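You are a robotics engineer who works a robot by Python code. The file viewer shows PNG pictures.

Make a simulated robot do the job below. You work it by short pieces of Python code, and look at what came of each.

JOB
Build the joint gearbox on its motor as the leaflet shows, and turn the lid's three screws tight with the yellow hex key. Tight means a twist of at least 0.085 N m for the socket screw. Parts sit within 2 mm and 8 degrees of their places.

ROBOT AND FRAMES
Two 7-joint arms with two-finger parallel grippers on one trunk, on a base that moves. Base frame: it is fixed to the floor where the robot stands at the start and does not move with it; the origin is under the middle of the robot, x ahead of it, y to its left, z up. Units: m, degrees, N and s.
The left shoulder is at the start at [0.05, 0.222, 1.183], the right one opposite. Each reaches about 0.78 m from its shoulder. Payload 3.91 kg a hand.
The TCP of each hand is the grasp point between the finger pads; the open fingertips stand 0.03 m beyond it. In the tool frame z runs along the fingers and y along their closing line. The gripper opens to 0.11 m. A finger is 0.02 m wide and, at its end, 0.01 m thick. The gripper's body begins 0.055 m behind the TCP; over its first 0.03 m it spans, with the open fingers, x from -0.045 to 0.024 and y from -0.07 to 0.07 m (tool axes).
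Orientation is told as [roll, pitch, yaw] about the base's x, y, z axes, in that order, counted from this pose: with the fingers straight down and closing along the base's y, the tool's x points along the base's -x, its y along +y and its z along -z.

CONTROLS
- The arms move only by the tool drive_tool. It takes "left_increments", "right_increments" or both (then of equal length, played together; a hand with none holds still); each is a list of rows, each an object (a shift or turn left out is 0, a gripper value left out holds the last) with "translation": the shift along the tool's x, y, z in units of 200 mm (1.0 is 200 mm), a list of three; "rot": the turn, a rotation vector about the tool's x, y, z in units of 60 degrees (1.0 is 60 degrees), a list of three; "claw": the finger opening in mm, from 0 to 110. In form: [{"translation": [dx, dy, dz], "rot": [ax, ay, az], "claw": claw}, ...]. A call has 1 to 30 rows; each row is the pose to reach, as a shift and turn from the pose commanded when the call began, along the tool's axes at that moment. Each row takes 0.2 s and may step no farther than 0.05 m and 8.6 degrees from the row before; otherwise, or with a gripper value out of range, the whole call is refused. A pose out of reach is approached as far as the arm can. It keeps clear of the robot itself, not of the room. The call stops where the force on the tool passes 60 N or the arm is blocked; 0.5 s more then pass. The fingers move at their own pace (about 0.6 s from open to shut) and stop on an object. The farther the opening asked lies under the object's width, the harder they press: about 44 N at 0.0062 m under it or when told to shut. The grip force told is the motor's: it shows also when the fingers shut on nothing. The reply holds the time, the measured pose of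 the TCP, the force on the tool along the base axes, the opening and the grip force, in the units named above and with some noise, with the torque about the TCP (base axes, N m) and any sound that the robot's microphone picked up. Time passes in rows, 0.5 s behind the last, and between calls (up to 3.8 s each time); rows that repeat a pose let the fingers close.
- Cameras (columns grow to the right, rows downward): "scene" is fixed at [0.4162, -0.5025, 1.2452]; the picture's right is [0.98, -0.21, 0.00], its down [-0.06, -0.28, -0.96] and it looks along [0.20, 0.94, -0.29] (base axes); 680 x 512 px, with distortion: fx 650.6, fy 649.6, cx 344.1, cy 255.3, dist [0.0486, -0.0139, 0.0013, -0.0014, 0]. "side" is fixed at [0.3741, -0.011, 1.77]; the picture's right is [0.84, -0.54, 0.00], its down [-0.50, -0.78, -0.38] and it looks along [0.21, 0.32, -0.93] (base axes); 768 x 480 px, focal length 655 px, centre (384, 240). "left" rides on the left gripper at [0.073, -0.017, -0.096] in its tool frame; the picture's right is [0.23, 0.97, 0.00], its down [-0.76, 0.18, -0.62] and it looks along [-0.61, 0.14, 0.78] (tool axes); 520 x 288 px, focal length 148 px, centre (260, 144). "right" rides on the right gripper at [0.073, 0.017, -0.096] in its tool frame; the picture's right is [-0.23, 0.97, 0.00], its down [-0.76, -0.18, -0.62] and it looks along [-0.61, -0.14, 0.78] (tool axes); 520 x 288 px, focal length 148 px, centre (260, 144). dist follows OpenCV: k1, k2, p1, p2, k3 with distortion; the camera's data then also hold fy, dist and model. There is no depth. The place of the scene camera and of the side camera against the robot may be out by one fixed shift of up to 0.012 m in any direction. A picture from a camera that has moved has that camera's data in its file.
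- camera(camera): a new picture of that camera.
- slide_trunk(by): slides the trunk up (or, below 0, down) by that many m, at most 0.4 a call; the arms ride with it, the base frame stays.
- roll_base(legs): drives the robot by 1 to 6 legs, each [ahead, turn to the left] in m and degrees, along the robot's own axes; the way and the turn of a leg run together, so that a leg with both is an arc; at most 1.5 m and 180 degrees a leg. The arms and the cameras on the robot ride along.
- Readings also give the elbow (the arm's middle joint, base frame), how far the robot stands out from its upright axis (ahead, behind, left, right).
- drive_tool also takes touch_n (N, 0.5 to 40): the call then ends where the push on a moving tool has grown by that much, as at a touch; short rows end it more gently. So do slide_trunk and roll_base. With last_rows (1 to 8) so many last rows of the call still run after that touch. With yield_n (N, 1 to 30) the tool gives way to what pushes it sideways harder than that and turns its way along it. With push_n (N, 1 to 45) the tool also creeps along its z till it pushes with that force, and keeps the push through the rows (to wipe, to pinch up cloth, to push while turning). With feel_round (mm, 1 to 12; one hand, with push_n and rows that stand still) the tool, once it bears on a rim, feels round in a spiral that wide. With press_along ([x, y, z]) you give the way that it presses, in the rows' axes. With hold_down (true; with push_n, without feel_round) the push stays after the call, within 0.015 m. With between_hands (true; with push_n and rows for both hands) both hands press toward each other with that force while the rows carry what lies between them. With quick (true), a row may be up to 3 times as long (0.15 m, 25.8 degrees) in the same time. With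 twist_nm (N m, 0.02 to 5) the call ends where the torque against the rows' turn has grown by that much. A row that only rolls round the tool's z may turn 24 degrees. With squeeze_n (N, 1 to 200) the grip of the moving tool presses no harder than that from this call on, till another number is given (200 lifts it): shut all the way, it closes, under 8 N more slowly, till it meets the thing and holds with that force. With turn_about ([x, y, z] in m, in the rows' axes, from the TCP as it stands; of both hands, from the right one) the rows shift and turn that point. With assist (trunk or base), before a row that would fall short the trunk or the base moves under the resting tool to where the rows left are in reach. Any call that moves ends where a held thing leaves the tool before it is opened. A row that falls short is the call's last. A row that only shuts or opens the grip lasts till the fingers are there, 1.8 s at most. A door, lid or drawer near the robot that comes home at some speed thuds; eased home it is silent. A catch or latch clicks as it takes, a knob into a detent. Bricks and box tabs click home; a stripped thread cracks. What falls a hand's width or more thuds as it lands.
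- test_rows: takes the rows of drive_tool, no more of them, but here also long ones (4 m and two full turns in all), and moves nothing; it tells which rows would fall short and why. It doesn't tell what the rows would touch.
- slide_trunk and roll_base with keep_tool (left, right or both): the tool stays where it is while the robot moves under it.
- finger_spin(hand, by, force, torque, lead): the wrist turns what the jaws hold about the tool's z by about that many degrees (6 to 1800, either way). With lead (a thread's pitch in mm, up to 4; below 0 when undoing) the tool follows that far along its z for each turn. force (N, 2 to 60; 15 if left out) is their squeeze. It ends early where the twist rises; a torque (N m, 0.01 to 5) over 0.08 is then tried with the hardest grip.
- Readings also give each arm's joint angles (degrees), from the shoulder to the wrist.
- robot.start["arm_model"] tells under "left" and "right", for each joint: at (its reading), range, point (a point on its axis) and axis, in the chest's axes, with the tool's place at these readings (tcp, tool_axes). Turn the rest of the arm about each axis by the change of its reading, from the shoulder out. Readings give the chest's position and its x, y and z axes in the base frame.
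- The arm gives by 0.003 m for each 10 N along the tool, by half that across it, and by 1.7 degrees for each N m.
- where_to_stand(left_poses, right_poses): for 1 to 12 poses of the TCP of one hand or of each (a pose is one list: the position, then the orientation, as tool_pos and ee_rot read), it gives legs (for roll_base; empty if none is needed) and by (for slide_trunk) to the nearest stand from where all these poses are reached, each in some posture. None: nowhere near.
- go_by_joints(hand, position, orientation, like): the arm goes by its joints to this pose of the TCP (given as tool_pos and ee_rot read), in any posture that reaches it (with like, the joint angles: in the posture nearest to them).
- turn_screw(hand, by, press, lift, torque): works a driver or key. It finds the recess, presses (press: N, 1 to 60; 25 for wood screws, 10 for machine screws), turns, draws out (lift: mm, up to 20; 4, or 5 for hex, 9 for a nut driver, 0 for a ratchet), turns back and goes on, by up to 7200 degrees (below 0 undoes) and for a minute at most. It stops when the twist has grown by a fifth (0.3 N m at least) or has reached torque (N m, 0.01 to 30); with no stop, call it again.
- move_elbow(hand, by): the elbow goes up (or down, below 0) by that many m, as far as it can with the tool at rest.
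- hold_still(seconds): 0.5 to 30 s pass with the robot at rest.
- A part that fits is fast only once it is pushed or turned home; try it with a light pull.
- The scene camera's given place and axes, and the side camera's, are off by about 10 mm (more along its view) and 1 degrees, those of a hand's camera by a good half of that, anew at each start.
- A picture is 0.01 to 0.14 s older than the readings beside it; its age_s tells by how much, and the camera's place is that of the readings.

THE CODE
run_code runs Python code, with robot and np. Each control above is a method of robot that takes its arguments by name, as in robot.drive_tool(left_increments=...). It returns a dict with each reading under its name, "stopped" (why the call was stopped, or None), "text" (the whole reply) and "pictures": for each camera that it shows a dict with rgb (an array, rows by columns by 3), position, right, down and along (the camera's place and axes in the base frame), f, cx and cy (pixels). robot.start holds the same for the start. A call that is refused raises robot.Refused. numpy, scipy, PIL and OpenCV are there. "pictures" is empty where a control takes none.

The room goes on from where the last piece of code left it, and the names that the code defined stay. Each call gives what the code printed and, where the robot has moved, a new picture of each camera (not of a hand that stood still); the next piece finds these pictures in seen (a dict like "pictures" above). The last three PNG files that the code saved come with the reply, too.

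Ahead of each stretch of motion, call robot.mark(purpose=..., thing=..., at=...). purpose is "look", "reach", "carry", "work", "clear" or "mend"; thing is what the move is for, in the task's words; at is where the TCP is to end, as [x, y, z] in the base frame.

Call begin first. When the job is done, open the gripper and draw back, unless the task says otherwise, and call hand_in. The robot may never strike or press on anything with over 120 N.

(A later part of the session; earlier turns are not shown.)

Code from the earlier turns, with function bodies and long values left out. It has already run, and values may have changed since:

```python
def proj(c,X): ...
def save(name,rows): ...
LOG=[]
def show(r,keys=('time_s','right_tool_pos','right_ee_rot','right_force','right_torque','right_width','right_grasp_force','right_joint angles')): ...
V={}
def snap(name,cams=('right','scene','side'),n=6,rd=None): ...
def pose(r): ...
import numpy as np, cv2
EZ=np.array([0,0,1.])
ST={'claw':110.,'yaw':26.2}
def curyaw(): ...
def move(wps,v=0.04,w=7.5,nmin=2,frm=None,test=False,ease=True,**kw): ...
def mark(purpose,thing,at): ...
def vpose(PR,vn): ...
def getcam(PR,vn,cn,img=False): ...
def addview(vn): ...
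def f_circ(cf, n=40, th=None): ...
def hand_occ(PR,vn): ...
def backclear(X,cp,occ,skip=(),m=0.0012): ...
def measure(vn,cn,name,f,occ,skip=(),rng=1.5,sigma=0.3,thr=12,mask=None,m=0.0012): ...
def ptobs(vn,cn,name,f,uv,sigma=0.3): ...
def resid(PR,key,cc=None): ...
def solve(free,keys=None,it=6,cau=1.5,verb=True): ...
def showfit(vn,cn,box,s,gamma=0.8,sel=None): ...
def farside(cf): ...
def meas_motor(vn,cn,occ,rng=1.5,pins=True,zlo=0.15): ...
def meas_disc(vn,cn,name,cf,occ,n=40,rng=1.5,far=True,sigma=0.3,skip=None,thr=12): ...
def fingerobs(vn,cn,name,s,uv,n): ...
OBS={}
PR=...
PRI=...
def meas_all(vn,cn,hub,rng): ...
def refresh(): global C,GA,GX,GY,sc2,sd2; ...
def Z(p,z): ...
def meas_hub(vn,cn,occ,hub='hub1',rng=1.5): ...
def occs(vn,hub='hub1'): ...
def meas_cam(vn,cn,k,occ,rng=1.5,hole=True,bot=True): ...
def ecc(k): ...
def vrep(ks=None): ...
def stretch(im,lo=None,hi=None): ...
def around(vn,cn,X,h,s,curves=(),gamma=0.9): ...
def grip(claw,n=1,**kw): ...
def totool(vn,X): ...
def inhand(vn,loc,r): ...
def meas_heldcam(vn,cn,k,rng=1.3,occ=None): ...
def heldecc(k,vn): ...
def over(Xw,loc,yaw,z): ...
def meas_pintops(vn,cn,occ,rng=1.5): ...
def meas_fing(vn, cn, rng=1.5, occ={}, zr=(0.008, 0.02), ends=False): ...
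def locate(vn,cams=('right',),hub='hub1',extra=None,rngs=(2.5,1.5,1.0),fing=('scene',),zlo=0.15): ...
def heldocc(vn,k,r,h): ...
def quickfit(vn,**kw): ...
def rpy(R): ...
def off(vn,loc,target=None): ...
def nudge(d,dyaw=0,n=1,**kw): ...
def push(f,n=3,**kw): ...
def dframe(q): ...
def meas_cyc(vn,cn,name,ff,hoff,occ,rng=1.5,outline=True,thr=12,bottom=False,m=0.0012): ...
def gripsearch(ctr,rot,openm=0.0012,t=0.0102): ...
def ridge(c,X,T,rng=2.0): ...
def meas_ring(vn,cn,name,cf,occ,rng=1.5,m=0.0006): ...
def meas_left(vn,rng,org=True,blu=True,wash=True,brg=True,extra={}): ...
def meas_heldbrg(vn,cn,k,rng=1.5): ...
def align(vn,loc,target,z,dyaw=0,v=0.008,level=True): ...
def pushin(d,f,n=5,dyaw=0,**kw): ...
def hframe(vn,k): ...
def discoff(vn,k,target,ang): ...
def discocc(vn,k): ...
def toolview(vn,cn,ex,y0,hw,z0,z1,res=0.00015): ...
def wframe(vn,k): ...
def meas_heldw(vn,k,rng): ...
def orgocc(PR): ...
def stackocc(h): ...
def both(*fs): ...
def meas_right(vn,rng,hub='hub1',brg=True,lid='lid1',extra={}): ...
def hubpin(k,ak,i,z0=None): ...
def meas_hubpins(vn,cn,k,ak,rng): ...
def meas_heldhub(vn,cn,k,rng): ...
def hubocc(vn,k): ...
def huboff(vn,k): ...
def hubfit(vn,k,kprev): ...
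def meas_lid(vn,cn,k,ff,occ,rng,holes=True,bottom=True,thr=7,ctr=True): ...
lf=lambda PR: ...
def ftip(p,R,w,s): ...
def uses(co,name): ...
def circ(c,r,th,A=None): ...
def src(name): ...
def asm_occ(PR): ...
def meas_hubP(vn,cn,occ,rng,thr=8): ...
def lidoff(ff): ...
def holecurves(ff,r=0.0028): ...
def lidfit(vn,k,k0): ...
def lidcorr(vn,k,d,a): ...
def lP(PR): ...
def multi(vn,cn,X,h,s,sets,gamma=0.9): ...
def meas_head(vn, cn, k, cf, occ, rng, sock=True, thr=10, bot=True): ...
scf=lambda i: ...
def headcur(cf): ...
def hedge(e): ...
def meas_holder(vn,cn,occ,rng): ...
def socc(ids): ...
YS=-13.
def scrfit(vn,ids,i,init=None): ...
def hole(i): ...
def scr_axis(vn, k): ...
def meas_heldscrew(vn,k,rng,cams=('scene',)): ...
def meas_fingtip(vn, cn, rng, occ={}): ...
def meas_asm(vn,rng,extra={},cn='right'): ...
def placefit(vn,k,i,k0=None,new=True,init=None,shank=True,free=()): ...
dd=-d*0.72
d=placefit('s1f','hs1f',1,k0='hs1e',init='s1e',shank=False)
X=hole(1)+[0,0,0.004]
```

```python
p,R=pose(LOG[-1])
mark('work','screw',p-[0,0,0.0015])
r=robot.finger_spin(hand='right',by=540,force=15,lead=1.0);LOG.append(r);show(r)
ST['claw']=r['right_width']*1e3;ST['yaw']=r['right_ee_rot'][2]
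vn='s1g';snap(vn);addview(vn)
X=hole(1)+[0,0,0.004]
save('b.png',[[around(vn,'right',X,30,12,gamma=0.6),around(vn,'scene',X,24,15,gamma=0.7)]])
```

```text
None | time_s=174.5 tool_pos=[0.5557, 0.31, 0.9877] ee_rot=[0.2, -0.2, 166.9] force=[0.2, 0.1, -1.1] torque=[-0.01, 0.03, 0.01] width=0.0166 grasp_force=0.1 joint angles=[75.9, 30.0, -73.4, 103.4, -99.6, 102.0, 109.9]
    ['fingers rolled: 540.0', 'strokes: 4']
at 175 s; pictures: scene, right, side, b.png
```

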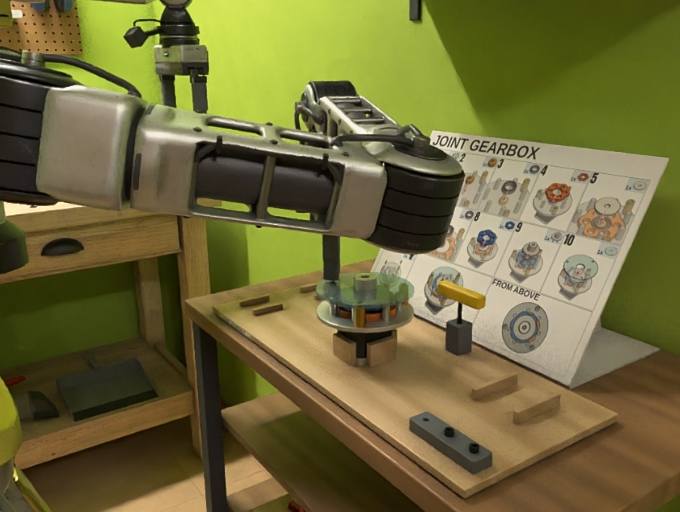

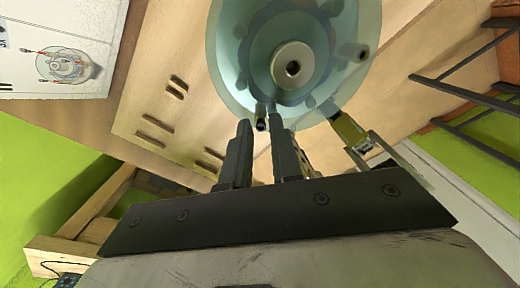

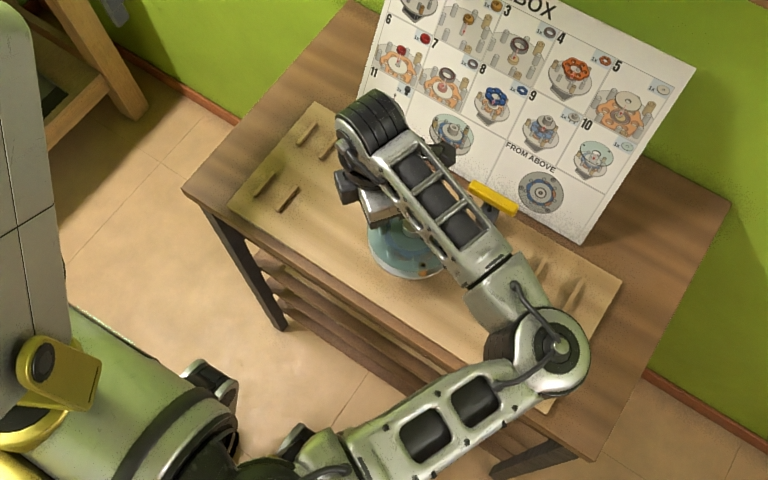

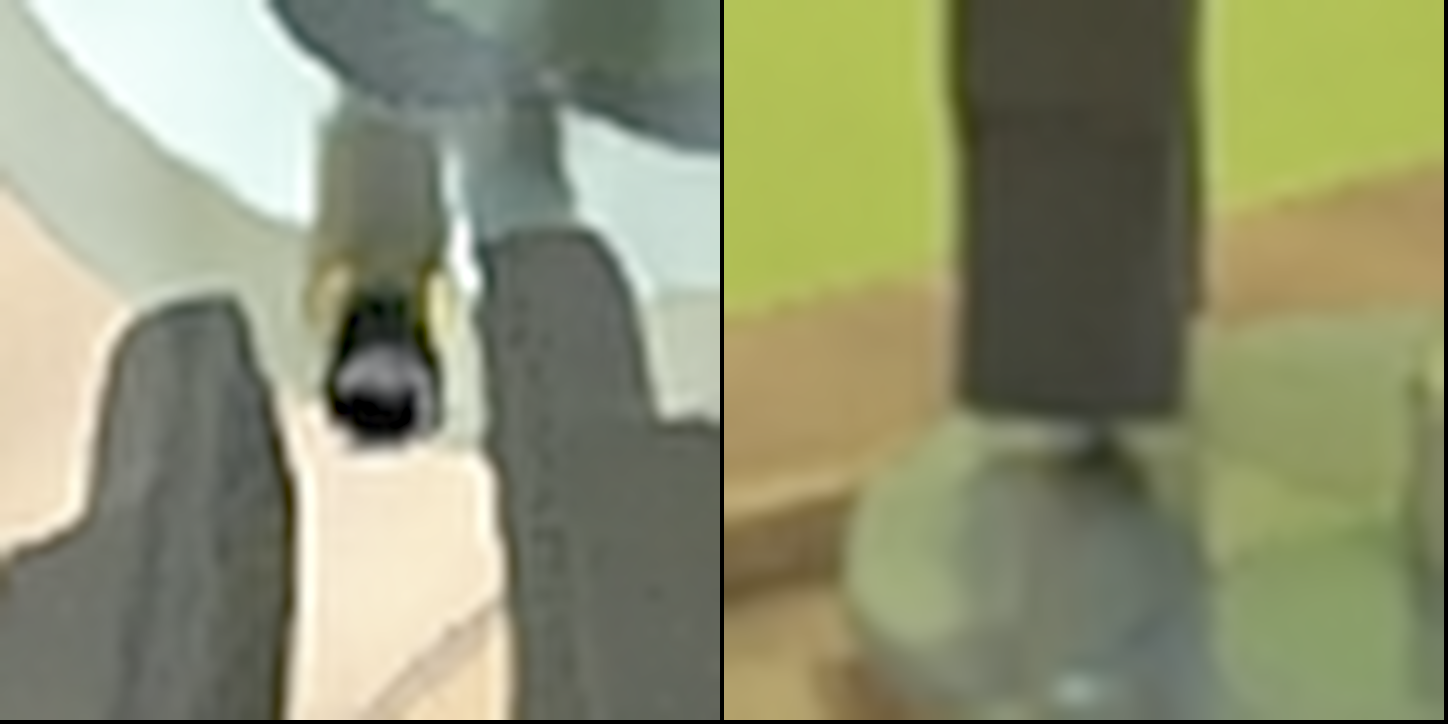

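```python
ST['yaw']=-193.1;src('curyaw');print(curyaw())
vn='s1g'
PR['P1']=np.r_[hole(1)[:2],0.963];PRI['P1']=(PR['P1'].copy(),np.array([.0003,.0003,.003]))
pcf=lambda i:(lambda PR:(PR['P%d'%i][:2],PR['sd'][0],PR['P%d'%i][2]-0.0057,PR['P%d'%i][2]))
for rng in (3,2,1.2,1.0):
    meas_asm(vn,rng);meas_fing(vn,'scene',rng,{'boss':asm_occ(PR)['boss']});meas_fingtip(vn,'scene',rng)
    meas_head(vn,'right','P1',pcf(1),hand_occ(PR,vn),min(rng,1.5),bot=False)
    solve(['v_'+vn,'P1'],verb=False)
vrep([vn]);print(PR['P1'],PR['P1']-hole(1),totool(vn,PR['P1']),vpose(PR,vn)[0])
save('a.png',[[showfit(vn,'right',(190,0,390,150),5),around(vn,'right',PR['P1'],15,24,headcur(pcf(1)),gamma=0.6)]])
```

```text
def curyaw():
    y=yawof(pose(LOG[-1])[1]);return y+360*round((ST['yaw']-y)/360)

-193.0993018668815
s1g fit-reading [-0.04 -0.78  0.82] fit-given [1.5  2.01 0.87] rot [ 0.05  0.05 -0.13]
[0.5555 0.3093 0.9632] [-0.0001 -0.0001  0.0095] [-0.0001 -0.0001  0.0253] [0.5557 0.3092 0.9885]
at 175 s; pictures: a.png
```

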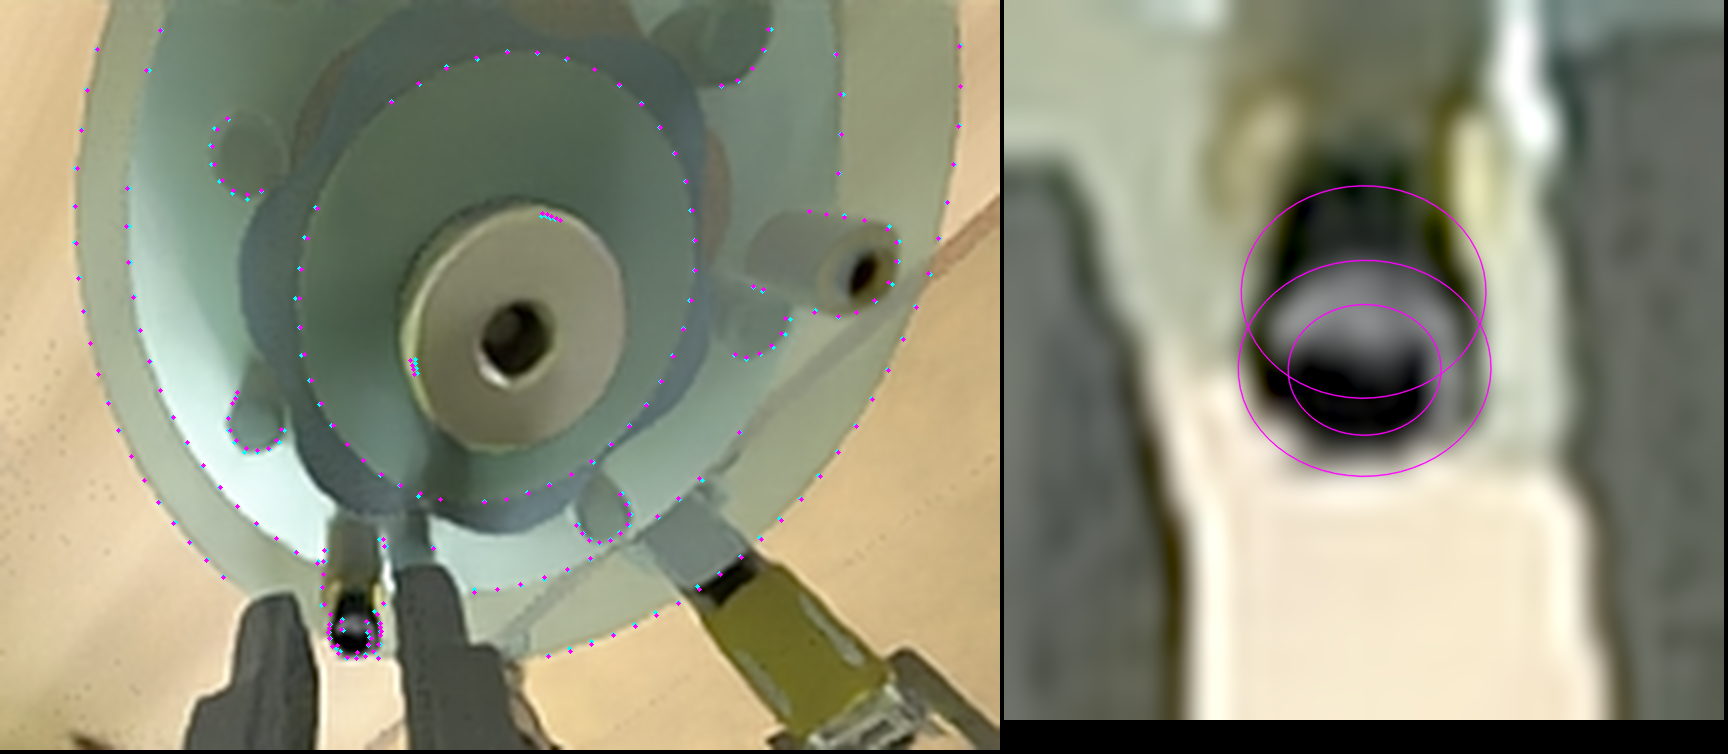

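```python
def to_screw(j,vn,ids):
    p,R=pose(LOG[-1]);y0=curyaw()
    tgt=Z(PR['s%d'%j],0.9175)
    mark('reach','screw',Z(tgt,0.908))
    D=tgt-p;dy=YS-y0
    r=move([(Z(p,1.003),y0+dy*0.02,20),(Z(p+D*0.08,1.018),y0+dy*0.15,20),(Z(p+D*0.6,1.005),y0+dy*0.62,20),(Z(p+D*0.98,0.95),y0+dy*0.96,20),(tgt,YS,20)],w=7.7)
    return scrfit(vn,ids,j)
t=to_screw(2,'s2a',(2,3))
X=hole(1)+[0,0,0.004]
snap('s2a_',('scene','side'))
V['s2a']['side']=V['s2a_']['side']
save('b.png',[[around('s2a','scene',X,20,15,headcur(pcf(1)),gamma=0.7),around('s2a','side',X,20,15,headcur(pcf(1)),gamma=0.7)]])
```

```text
None | time_s=179.7 tool_pos=[0.6242, 0.0398, 0.9171] ee_rot=[0.3, 0.0, -12.9] force=[-0.2, -0.6, 0.0] torque=[-0.02, -0.01, -0.02] width=0.0197 grasp_force=0.0 joint angles=[63.7, 79.4, -75.8, 113.6, -99.0, 80.9, -106.8]
    ["right joints allow a turn about the tool's z of: [280.0, -60.0]"]
s2a fit-reading [-0.18  1.09  1.33] fit-given [-0.71 -0.75  1.54] rot [-0.   -0.01  0.02]
head top in tool [ 0.55 -0.62 35.99] [  0.25  -0.05 -12.78]
at 180 s; pictures: scene, right, side, a.png, b.png
```

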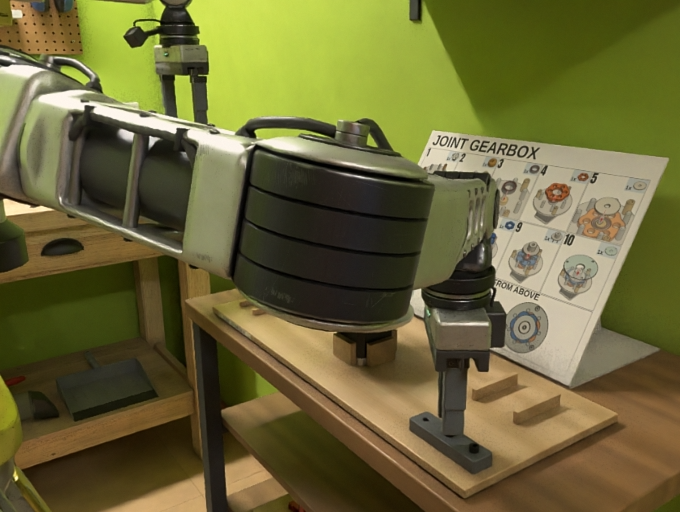

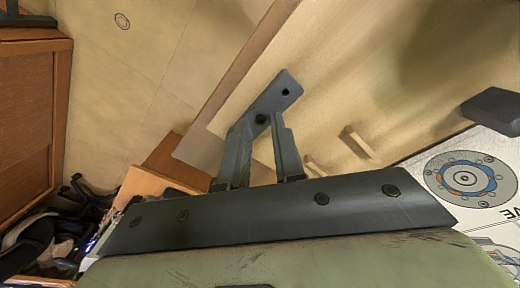

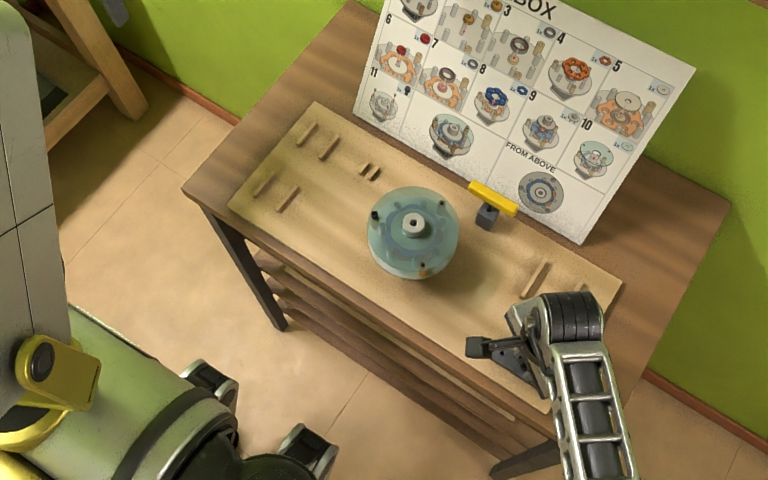

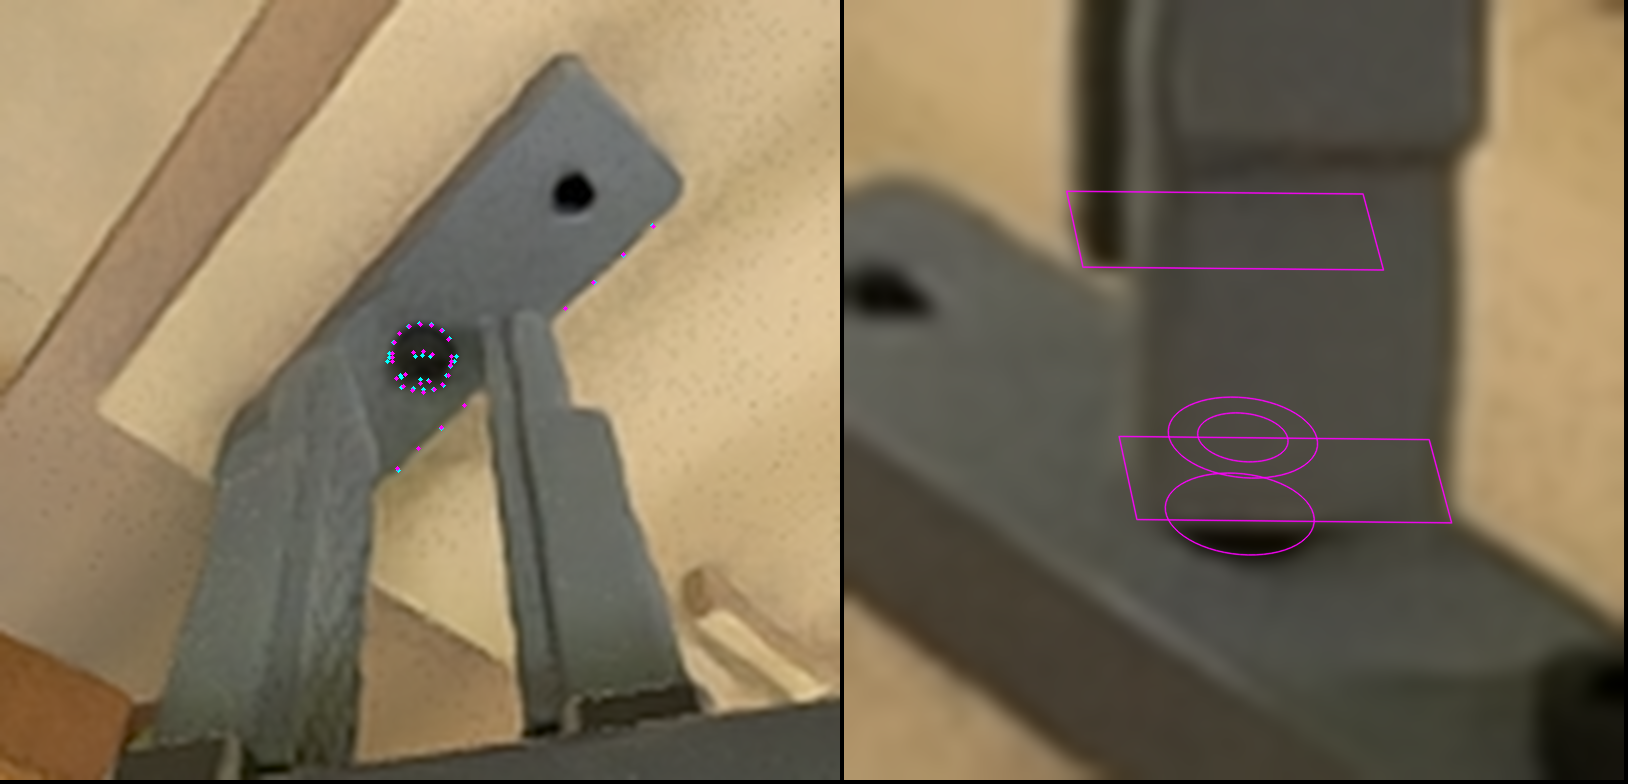

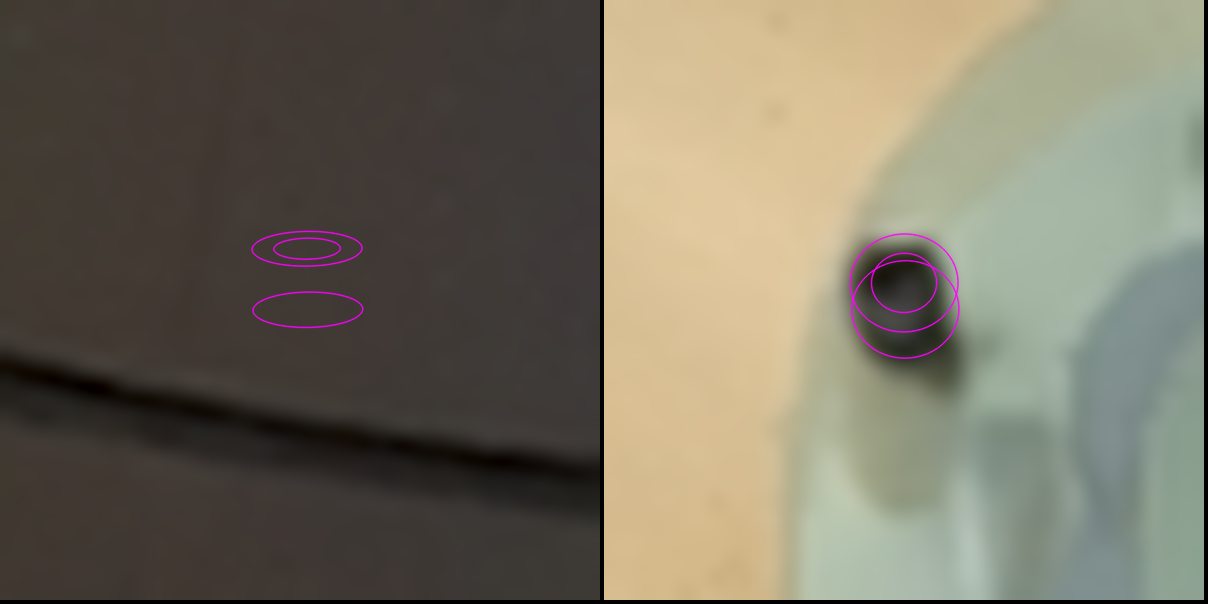

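```python
print(LOG[-1]['right_elbow'])
p,R=vpose(PR,'s2a')
d=R@np.array([(t[0]+0.0005)*0.7,t[1]*0.7,0]);d[2]=-(t[2]-0.0257)
r=nudge(d,n=2)
t=scrfit('s2b',(2,3),2,'s2a')
```

```text
[0.4649, -0.1978, 1.1581]
None | time_s=180.4 tool_pos=[0.6232, 0.0408, 0.9082] ee_rot=[0.3, 0.0, -13.0] force=[-0.7, -0.3, 0.1] torque=[0.02, 0.0, 0.01] width=0.0197 grasp_force=0.0 joint angles=[62.5, 79.0, -76.5, 113.1, -100.0, 79.4, -106.6]
    ["right joints allow a turn about the tool's z of: [280.0, -60.0]"]
s2b fit-reading [ 0.13  0.11 -0.2 ] fit-given [-0.76  0.5   0.3 ] rot [ 0.01  0.   -0.01]
head top in tool [-0.18 -0.44 25.56] [  0.24   0.03 -12.84]
at 180 s; pictures: scene, right, side, a.png
```

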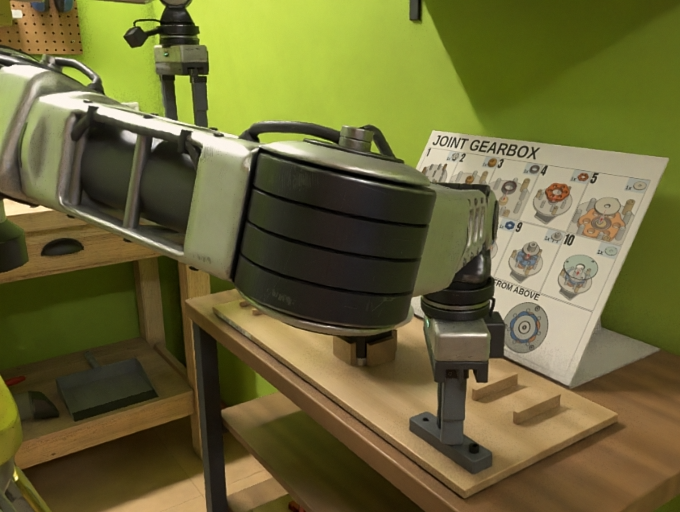

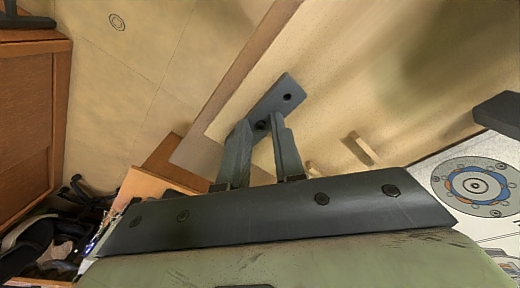

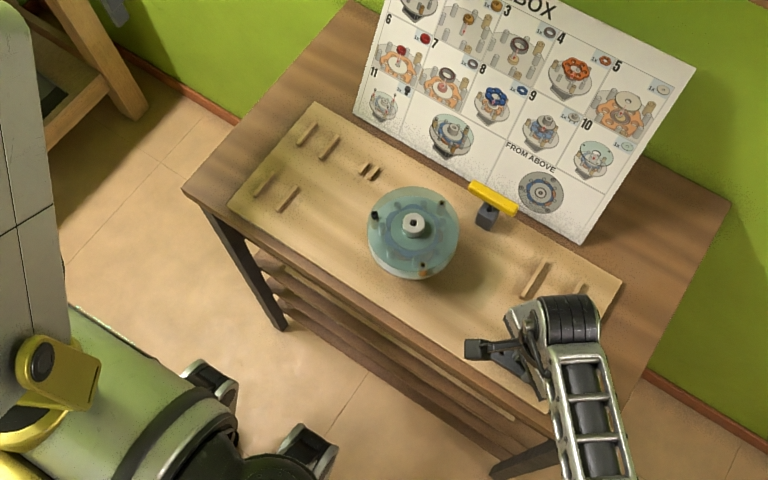

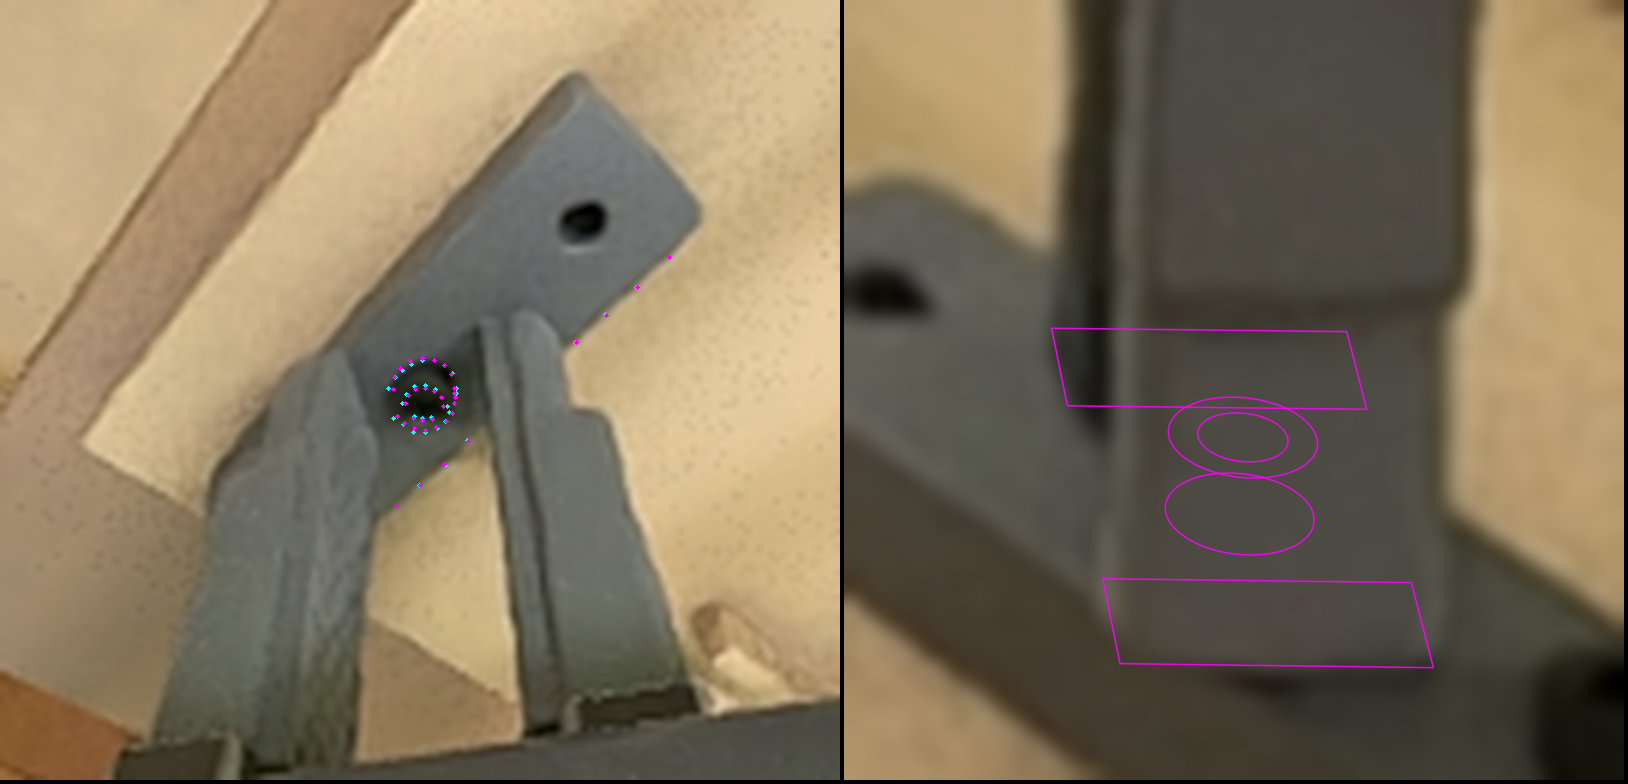

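```python
def to_hole(i,vn,k):
    r=grip(0,squeeze_n=25)
    assert 0.007<r['right_width']<0.0115
    p,R=pose(LOG[-1])
    tgt=Z(hole(i),1.001)
    mark('carry','screw',Z(tgt,0.99))
    D=tgt-p
    r=move([(Z(p,0.925),YS),(Z(p+D*0.03,0.955),YS),(Z(p+D*0.35,1.012),YS),(Z(p+D*0.8,1.024),YS),(Z(p+D*0.99,1.012),YS),(tgt,YS)],v=0.03)
    return placefit(vn,k,i)
d=to_hole(2,'s2d','hs2')
```

```text
None | time_s=181.2 tool_pos=[0.6231, 0.0408, 0.9081] ee_rot=[0.3, 0.0, -13.0] force=[0.6, -0.2, 0.1] torque=[0.0, 0.0, 0.0] width=0.009 grasp_force=24.2 joint angles=[62.5, 79.0, -76.5, 113.1, -100.0, 79.4, -106.6]
    ["right joints allow a turn about the tool's z of: [280.0, -60.0]"]
None | time_s=183.8 tool_pos=[0.5712, 0.2164, 1.0006] ee_rot=[-0.2, 0.0, -12.9] force=[0.1, 0.2, 0.2] torque=[0.03, -0.02, 0.0] width=0.0089 grasp_force=23.8 joint angles=[78.3, 48.8, -74.0, 115.1, -93.9, 100.0, -76.1]
    ["right joints allow a turn about the tool's z of: [250.0, -90.0]"]
s2d fit-reading [ 0.2  -0.69  0.28] fit-given [-0.39 -1.26  1.01] rot [ 0.05 -0.03 -0.07]
screw in hand [ 0.3   0.   25.26] [0.2 0. ] shank [ 2.37 15.25] rpy [ -0.14  -0.03 -12.92] TCP [0.5714 0.2157 1.0009]
tip-post hole, tool xy [ 1.26 -0.62] tip-lid hole [ 0.82 -0.71] above lid 6.63
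at 184 s; pictures: scene, right, side, a.png
```

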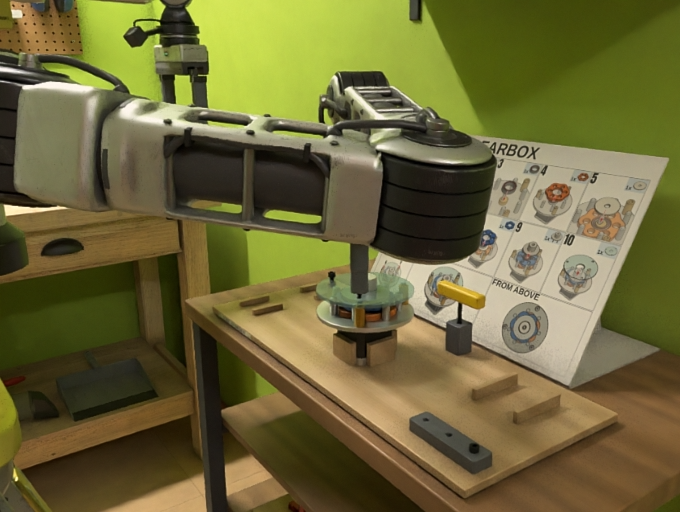

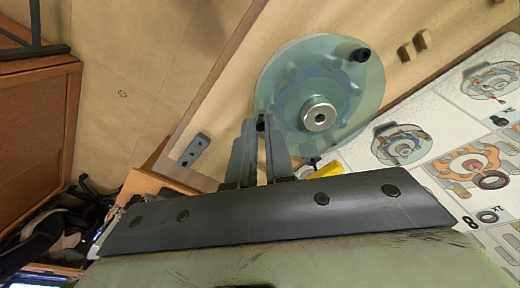

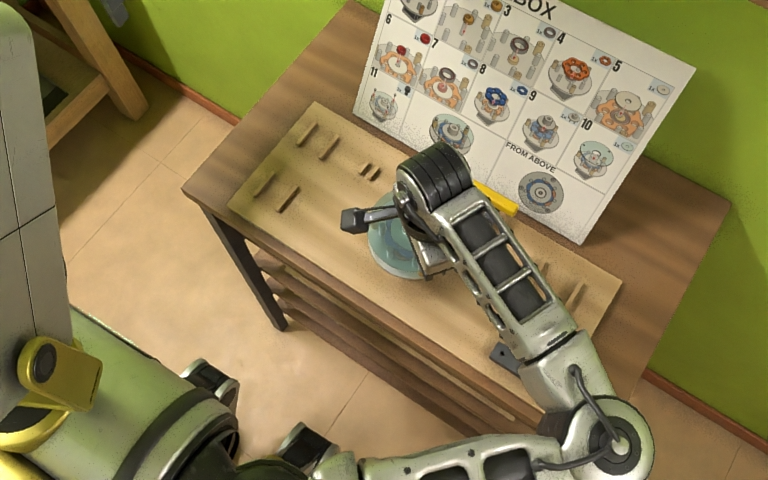

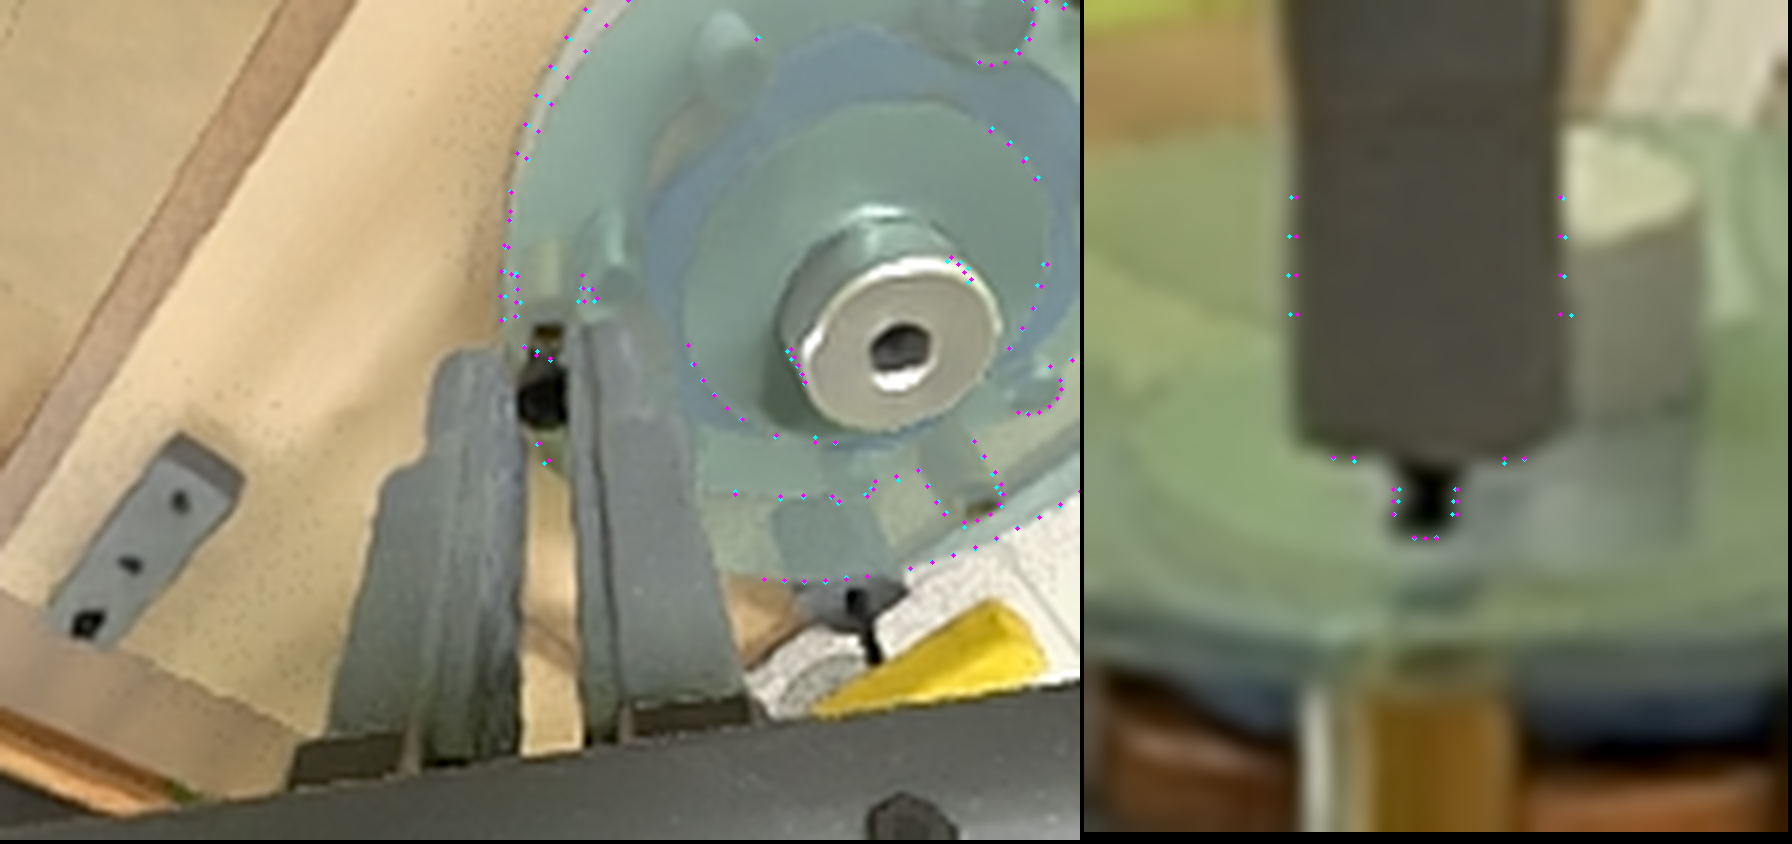

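```python
dd=-d*0.8;dd[2]=-(d[2]-0.002)
r=nudge(dd)
d=placefit('s2e','hs2e',2,k0='hs2',init='s2d')
for rng in (2,1.2,1.0):
    for v_ in ('s2d','s2e'):
        meas_head(v_,'scene','P1',pcf(1),{},rng,sock=False);meas_head(v_,'right','P1',pcf(1),hand_occ(PR,v_),rng,sock=False)
    solve(['P1'],verb=False)
print(PR['P1'],PR['P1']-hole(1))
save('b.png',[[around('s2e','scene',PR['P1'],14,20,headcur(pcf(1)),gamma=0.7),around('s2e','scene',PR['P1'],14,20,gamma=0.7),around('s2e','right',PR['P1'],18,15,headcur(pcf(1)),gamma=0.6)]])
```

```text
None | time_s=184.3 tool_pos=[0.5731, 0.2161, 0.9948] ee_rot=[-0.2, 0.1, -12.9] force=[0.4, 0.6, 0.0] torque=[-0.02, -0.02, 0.01] width=0.0089 grasp_force=23.6 joint angles=[77.8, 48.8, -74.3, 114.7, -94.5, 99.4, -76.5]
    ["right joints allow a turn about the tool's z of: [250.0, -90.0]"]
s2e fit-reading [-0.25  0.47  1.04] fit-given [-1.47 -1.14  0.81] rot [ 0.04 -0.05 -0.09]
screw in hand [ 0.38 -0.03 25.79] [ 0.2 -0. ] shank [ 2.37 15.25] rpy [ -0.2   -0.02 -12.91] TCP [0.5729 0.2166 0.9958]
tip-post hole, tool xy [0.14 0.48] tip-lid hole [-0.31  0.38] above lid 1.06
[0.555  0.3095 0.9633] [-0.0006  0.0002  0.0096]
at 184 s; pictures: scene, right, side, a.png, b.png
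```

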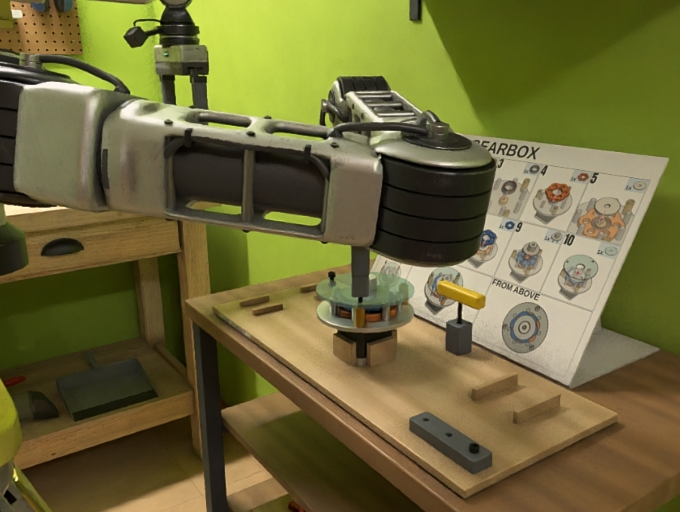

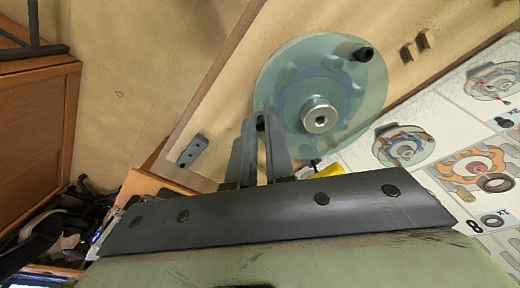

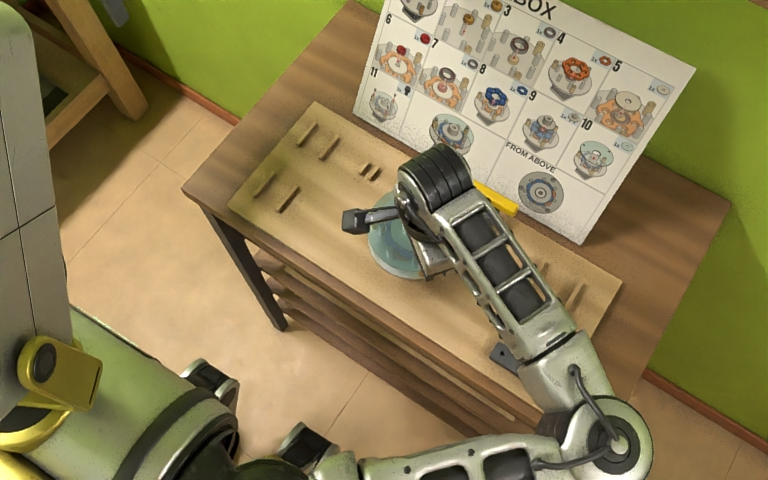

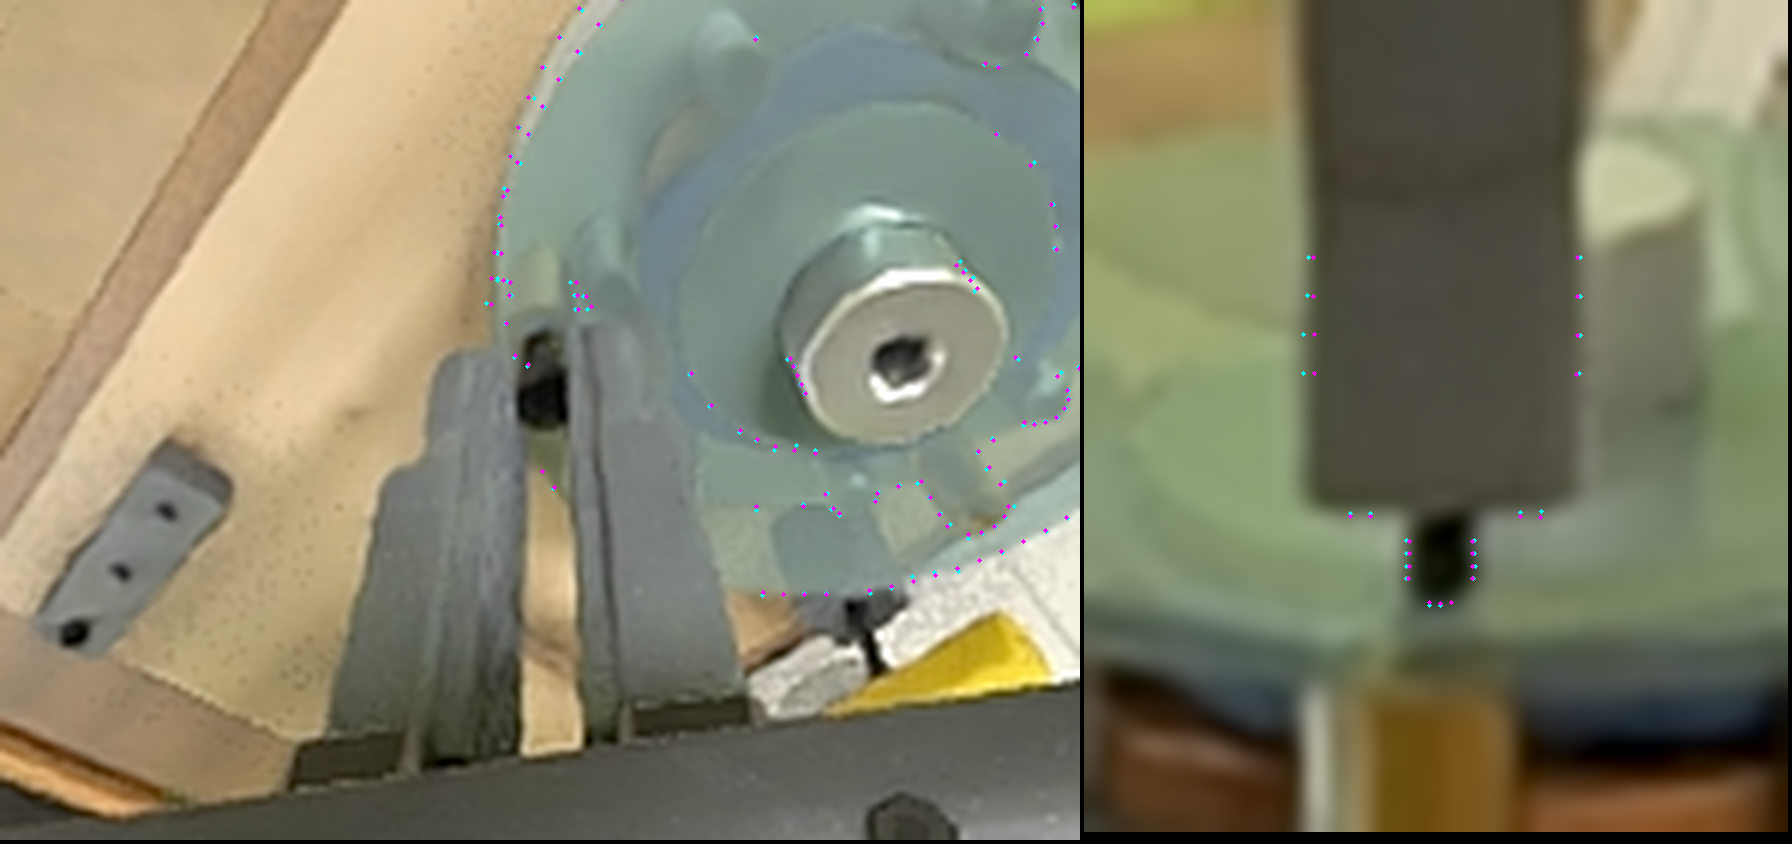

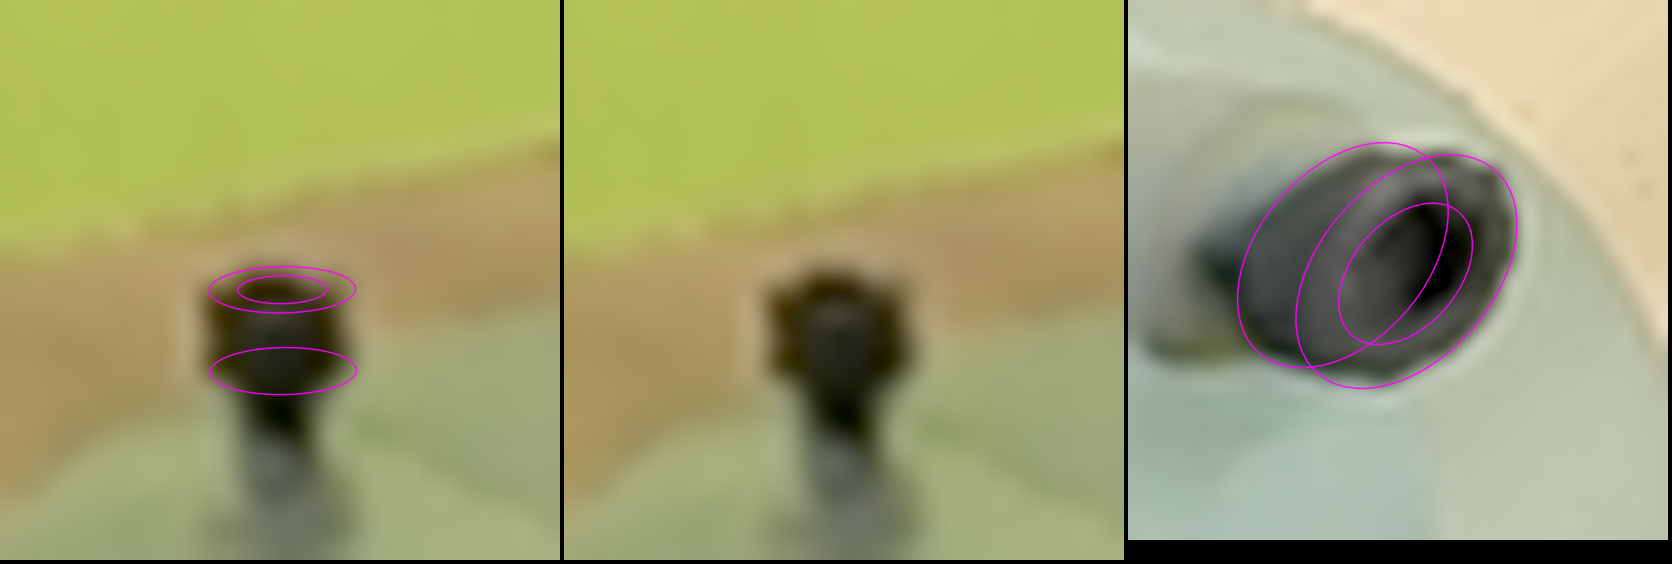

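```python
r=pushin(-d*0.6,4,n=5)
d=placefit('s2f','hs2f',2,k0='hs2e',init='s2e',shank=False)
```

```text
None | time_s=185.4 tool_pos=[0.5726, 0.2173, 0.9898] ee_rot=[-0.1, 0.0, -12.8] force=[-2.8, -0.3, 5.3] torque=[-0.07, 0.06, -0.01] width=0.0089 grasp_force=23.1 joint angles=[77.1, 49.0, -74.6, 114.8, -95.3, 98.7, -76.7]
    ["right joints allow a turn about the tool's z of: [250.0, -90.0]"]
s2f fit-reading [-0.38 -1.69  0.73] fit-given [-0.97 -1.62  2.28] rot [ 0.1  -0.01 -0.09]
screw in hand [ 0.38 -0.03 25.79] [ 0.2 -0. ] shank [ 2.37 15.25] rpy [ -0.1    0.02 -12.89] TCP [0.5722 0.2156 0.9905]
tip-post hole, tool xy [ 0.56 -0.52] tip-lid hole [ 0.12 -0.62] above lid -4.25
at 185 s; pictures: scene, right, side, a.png
```

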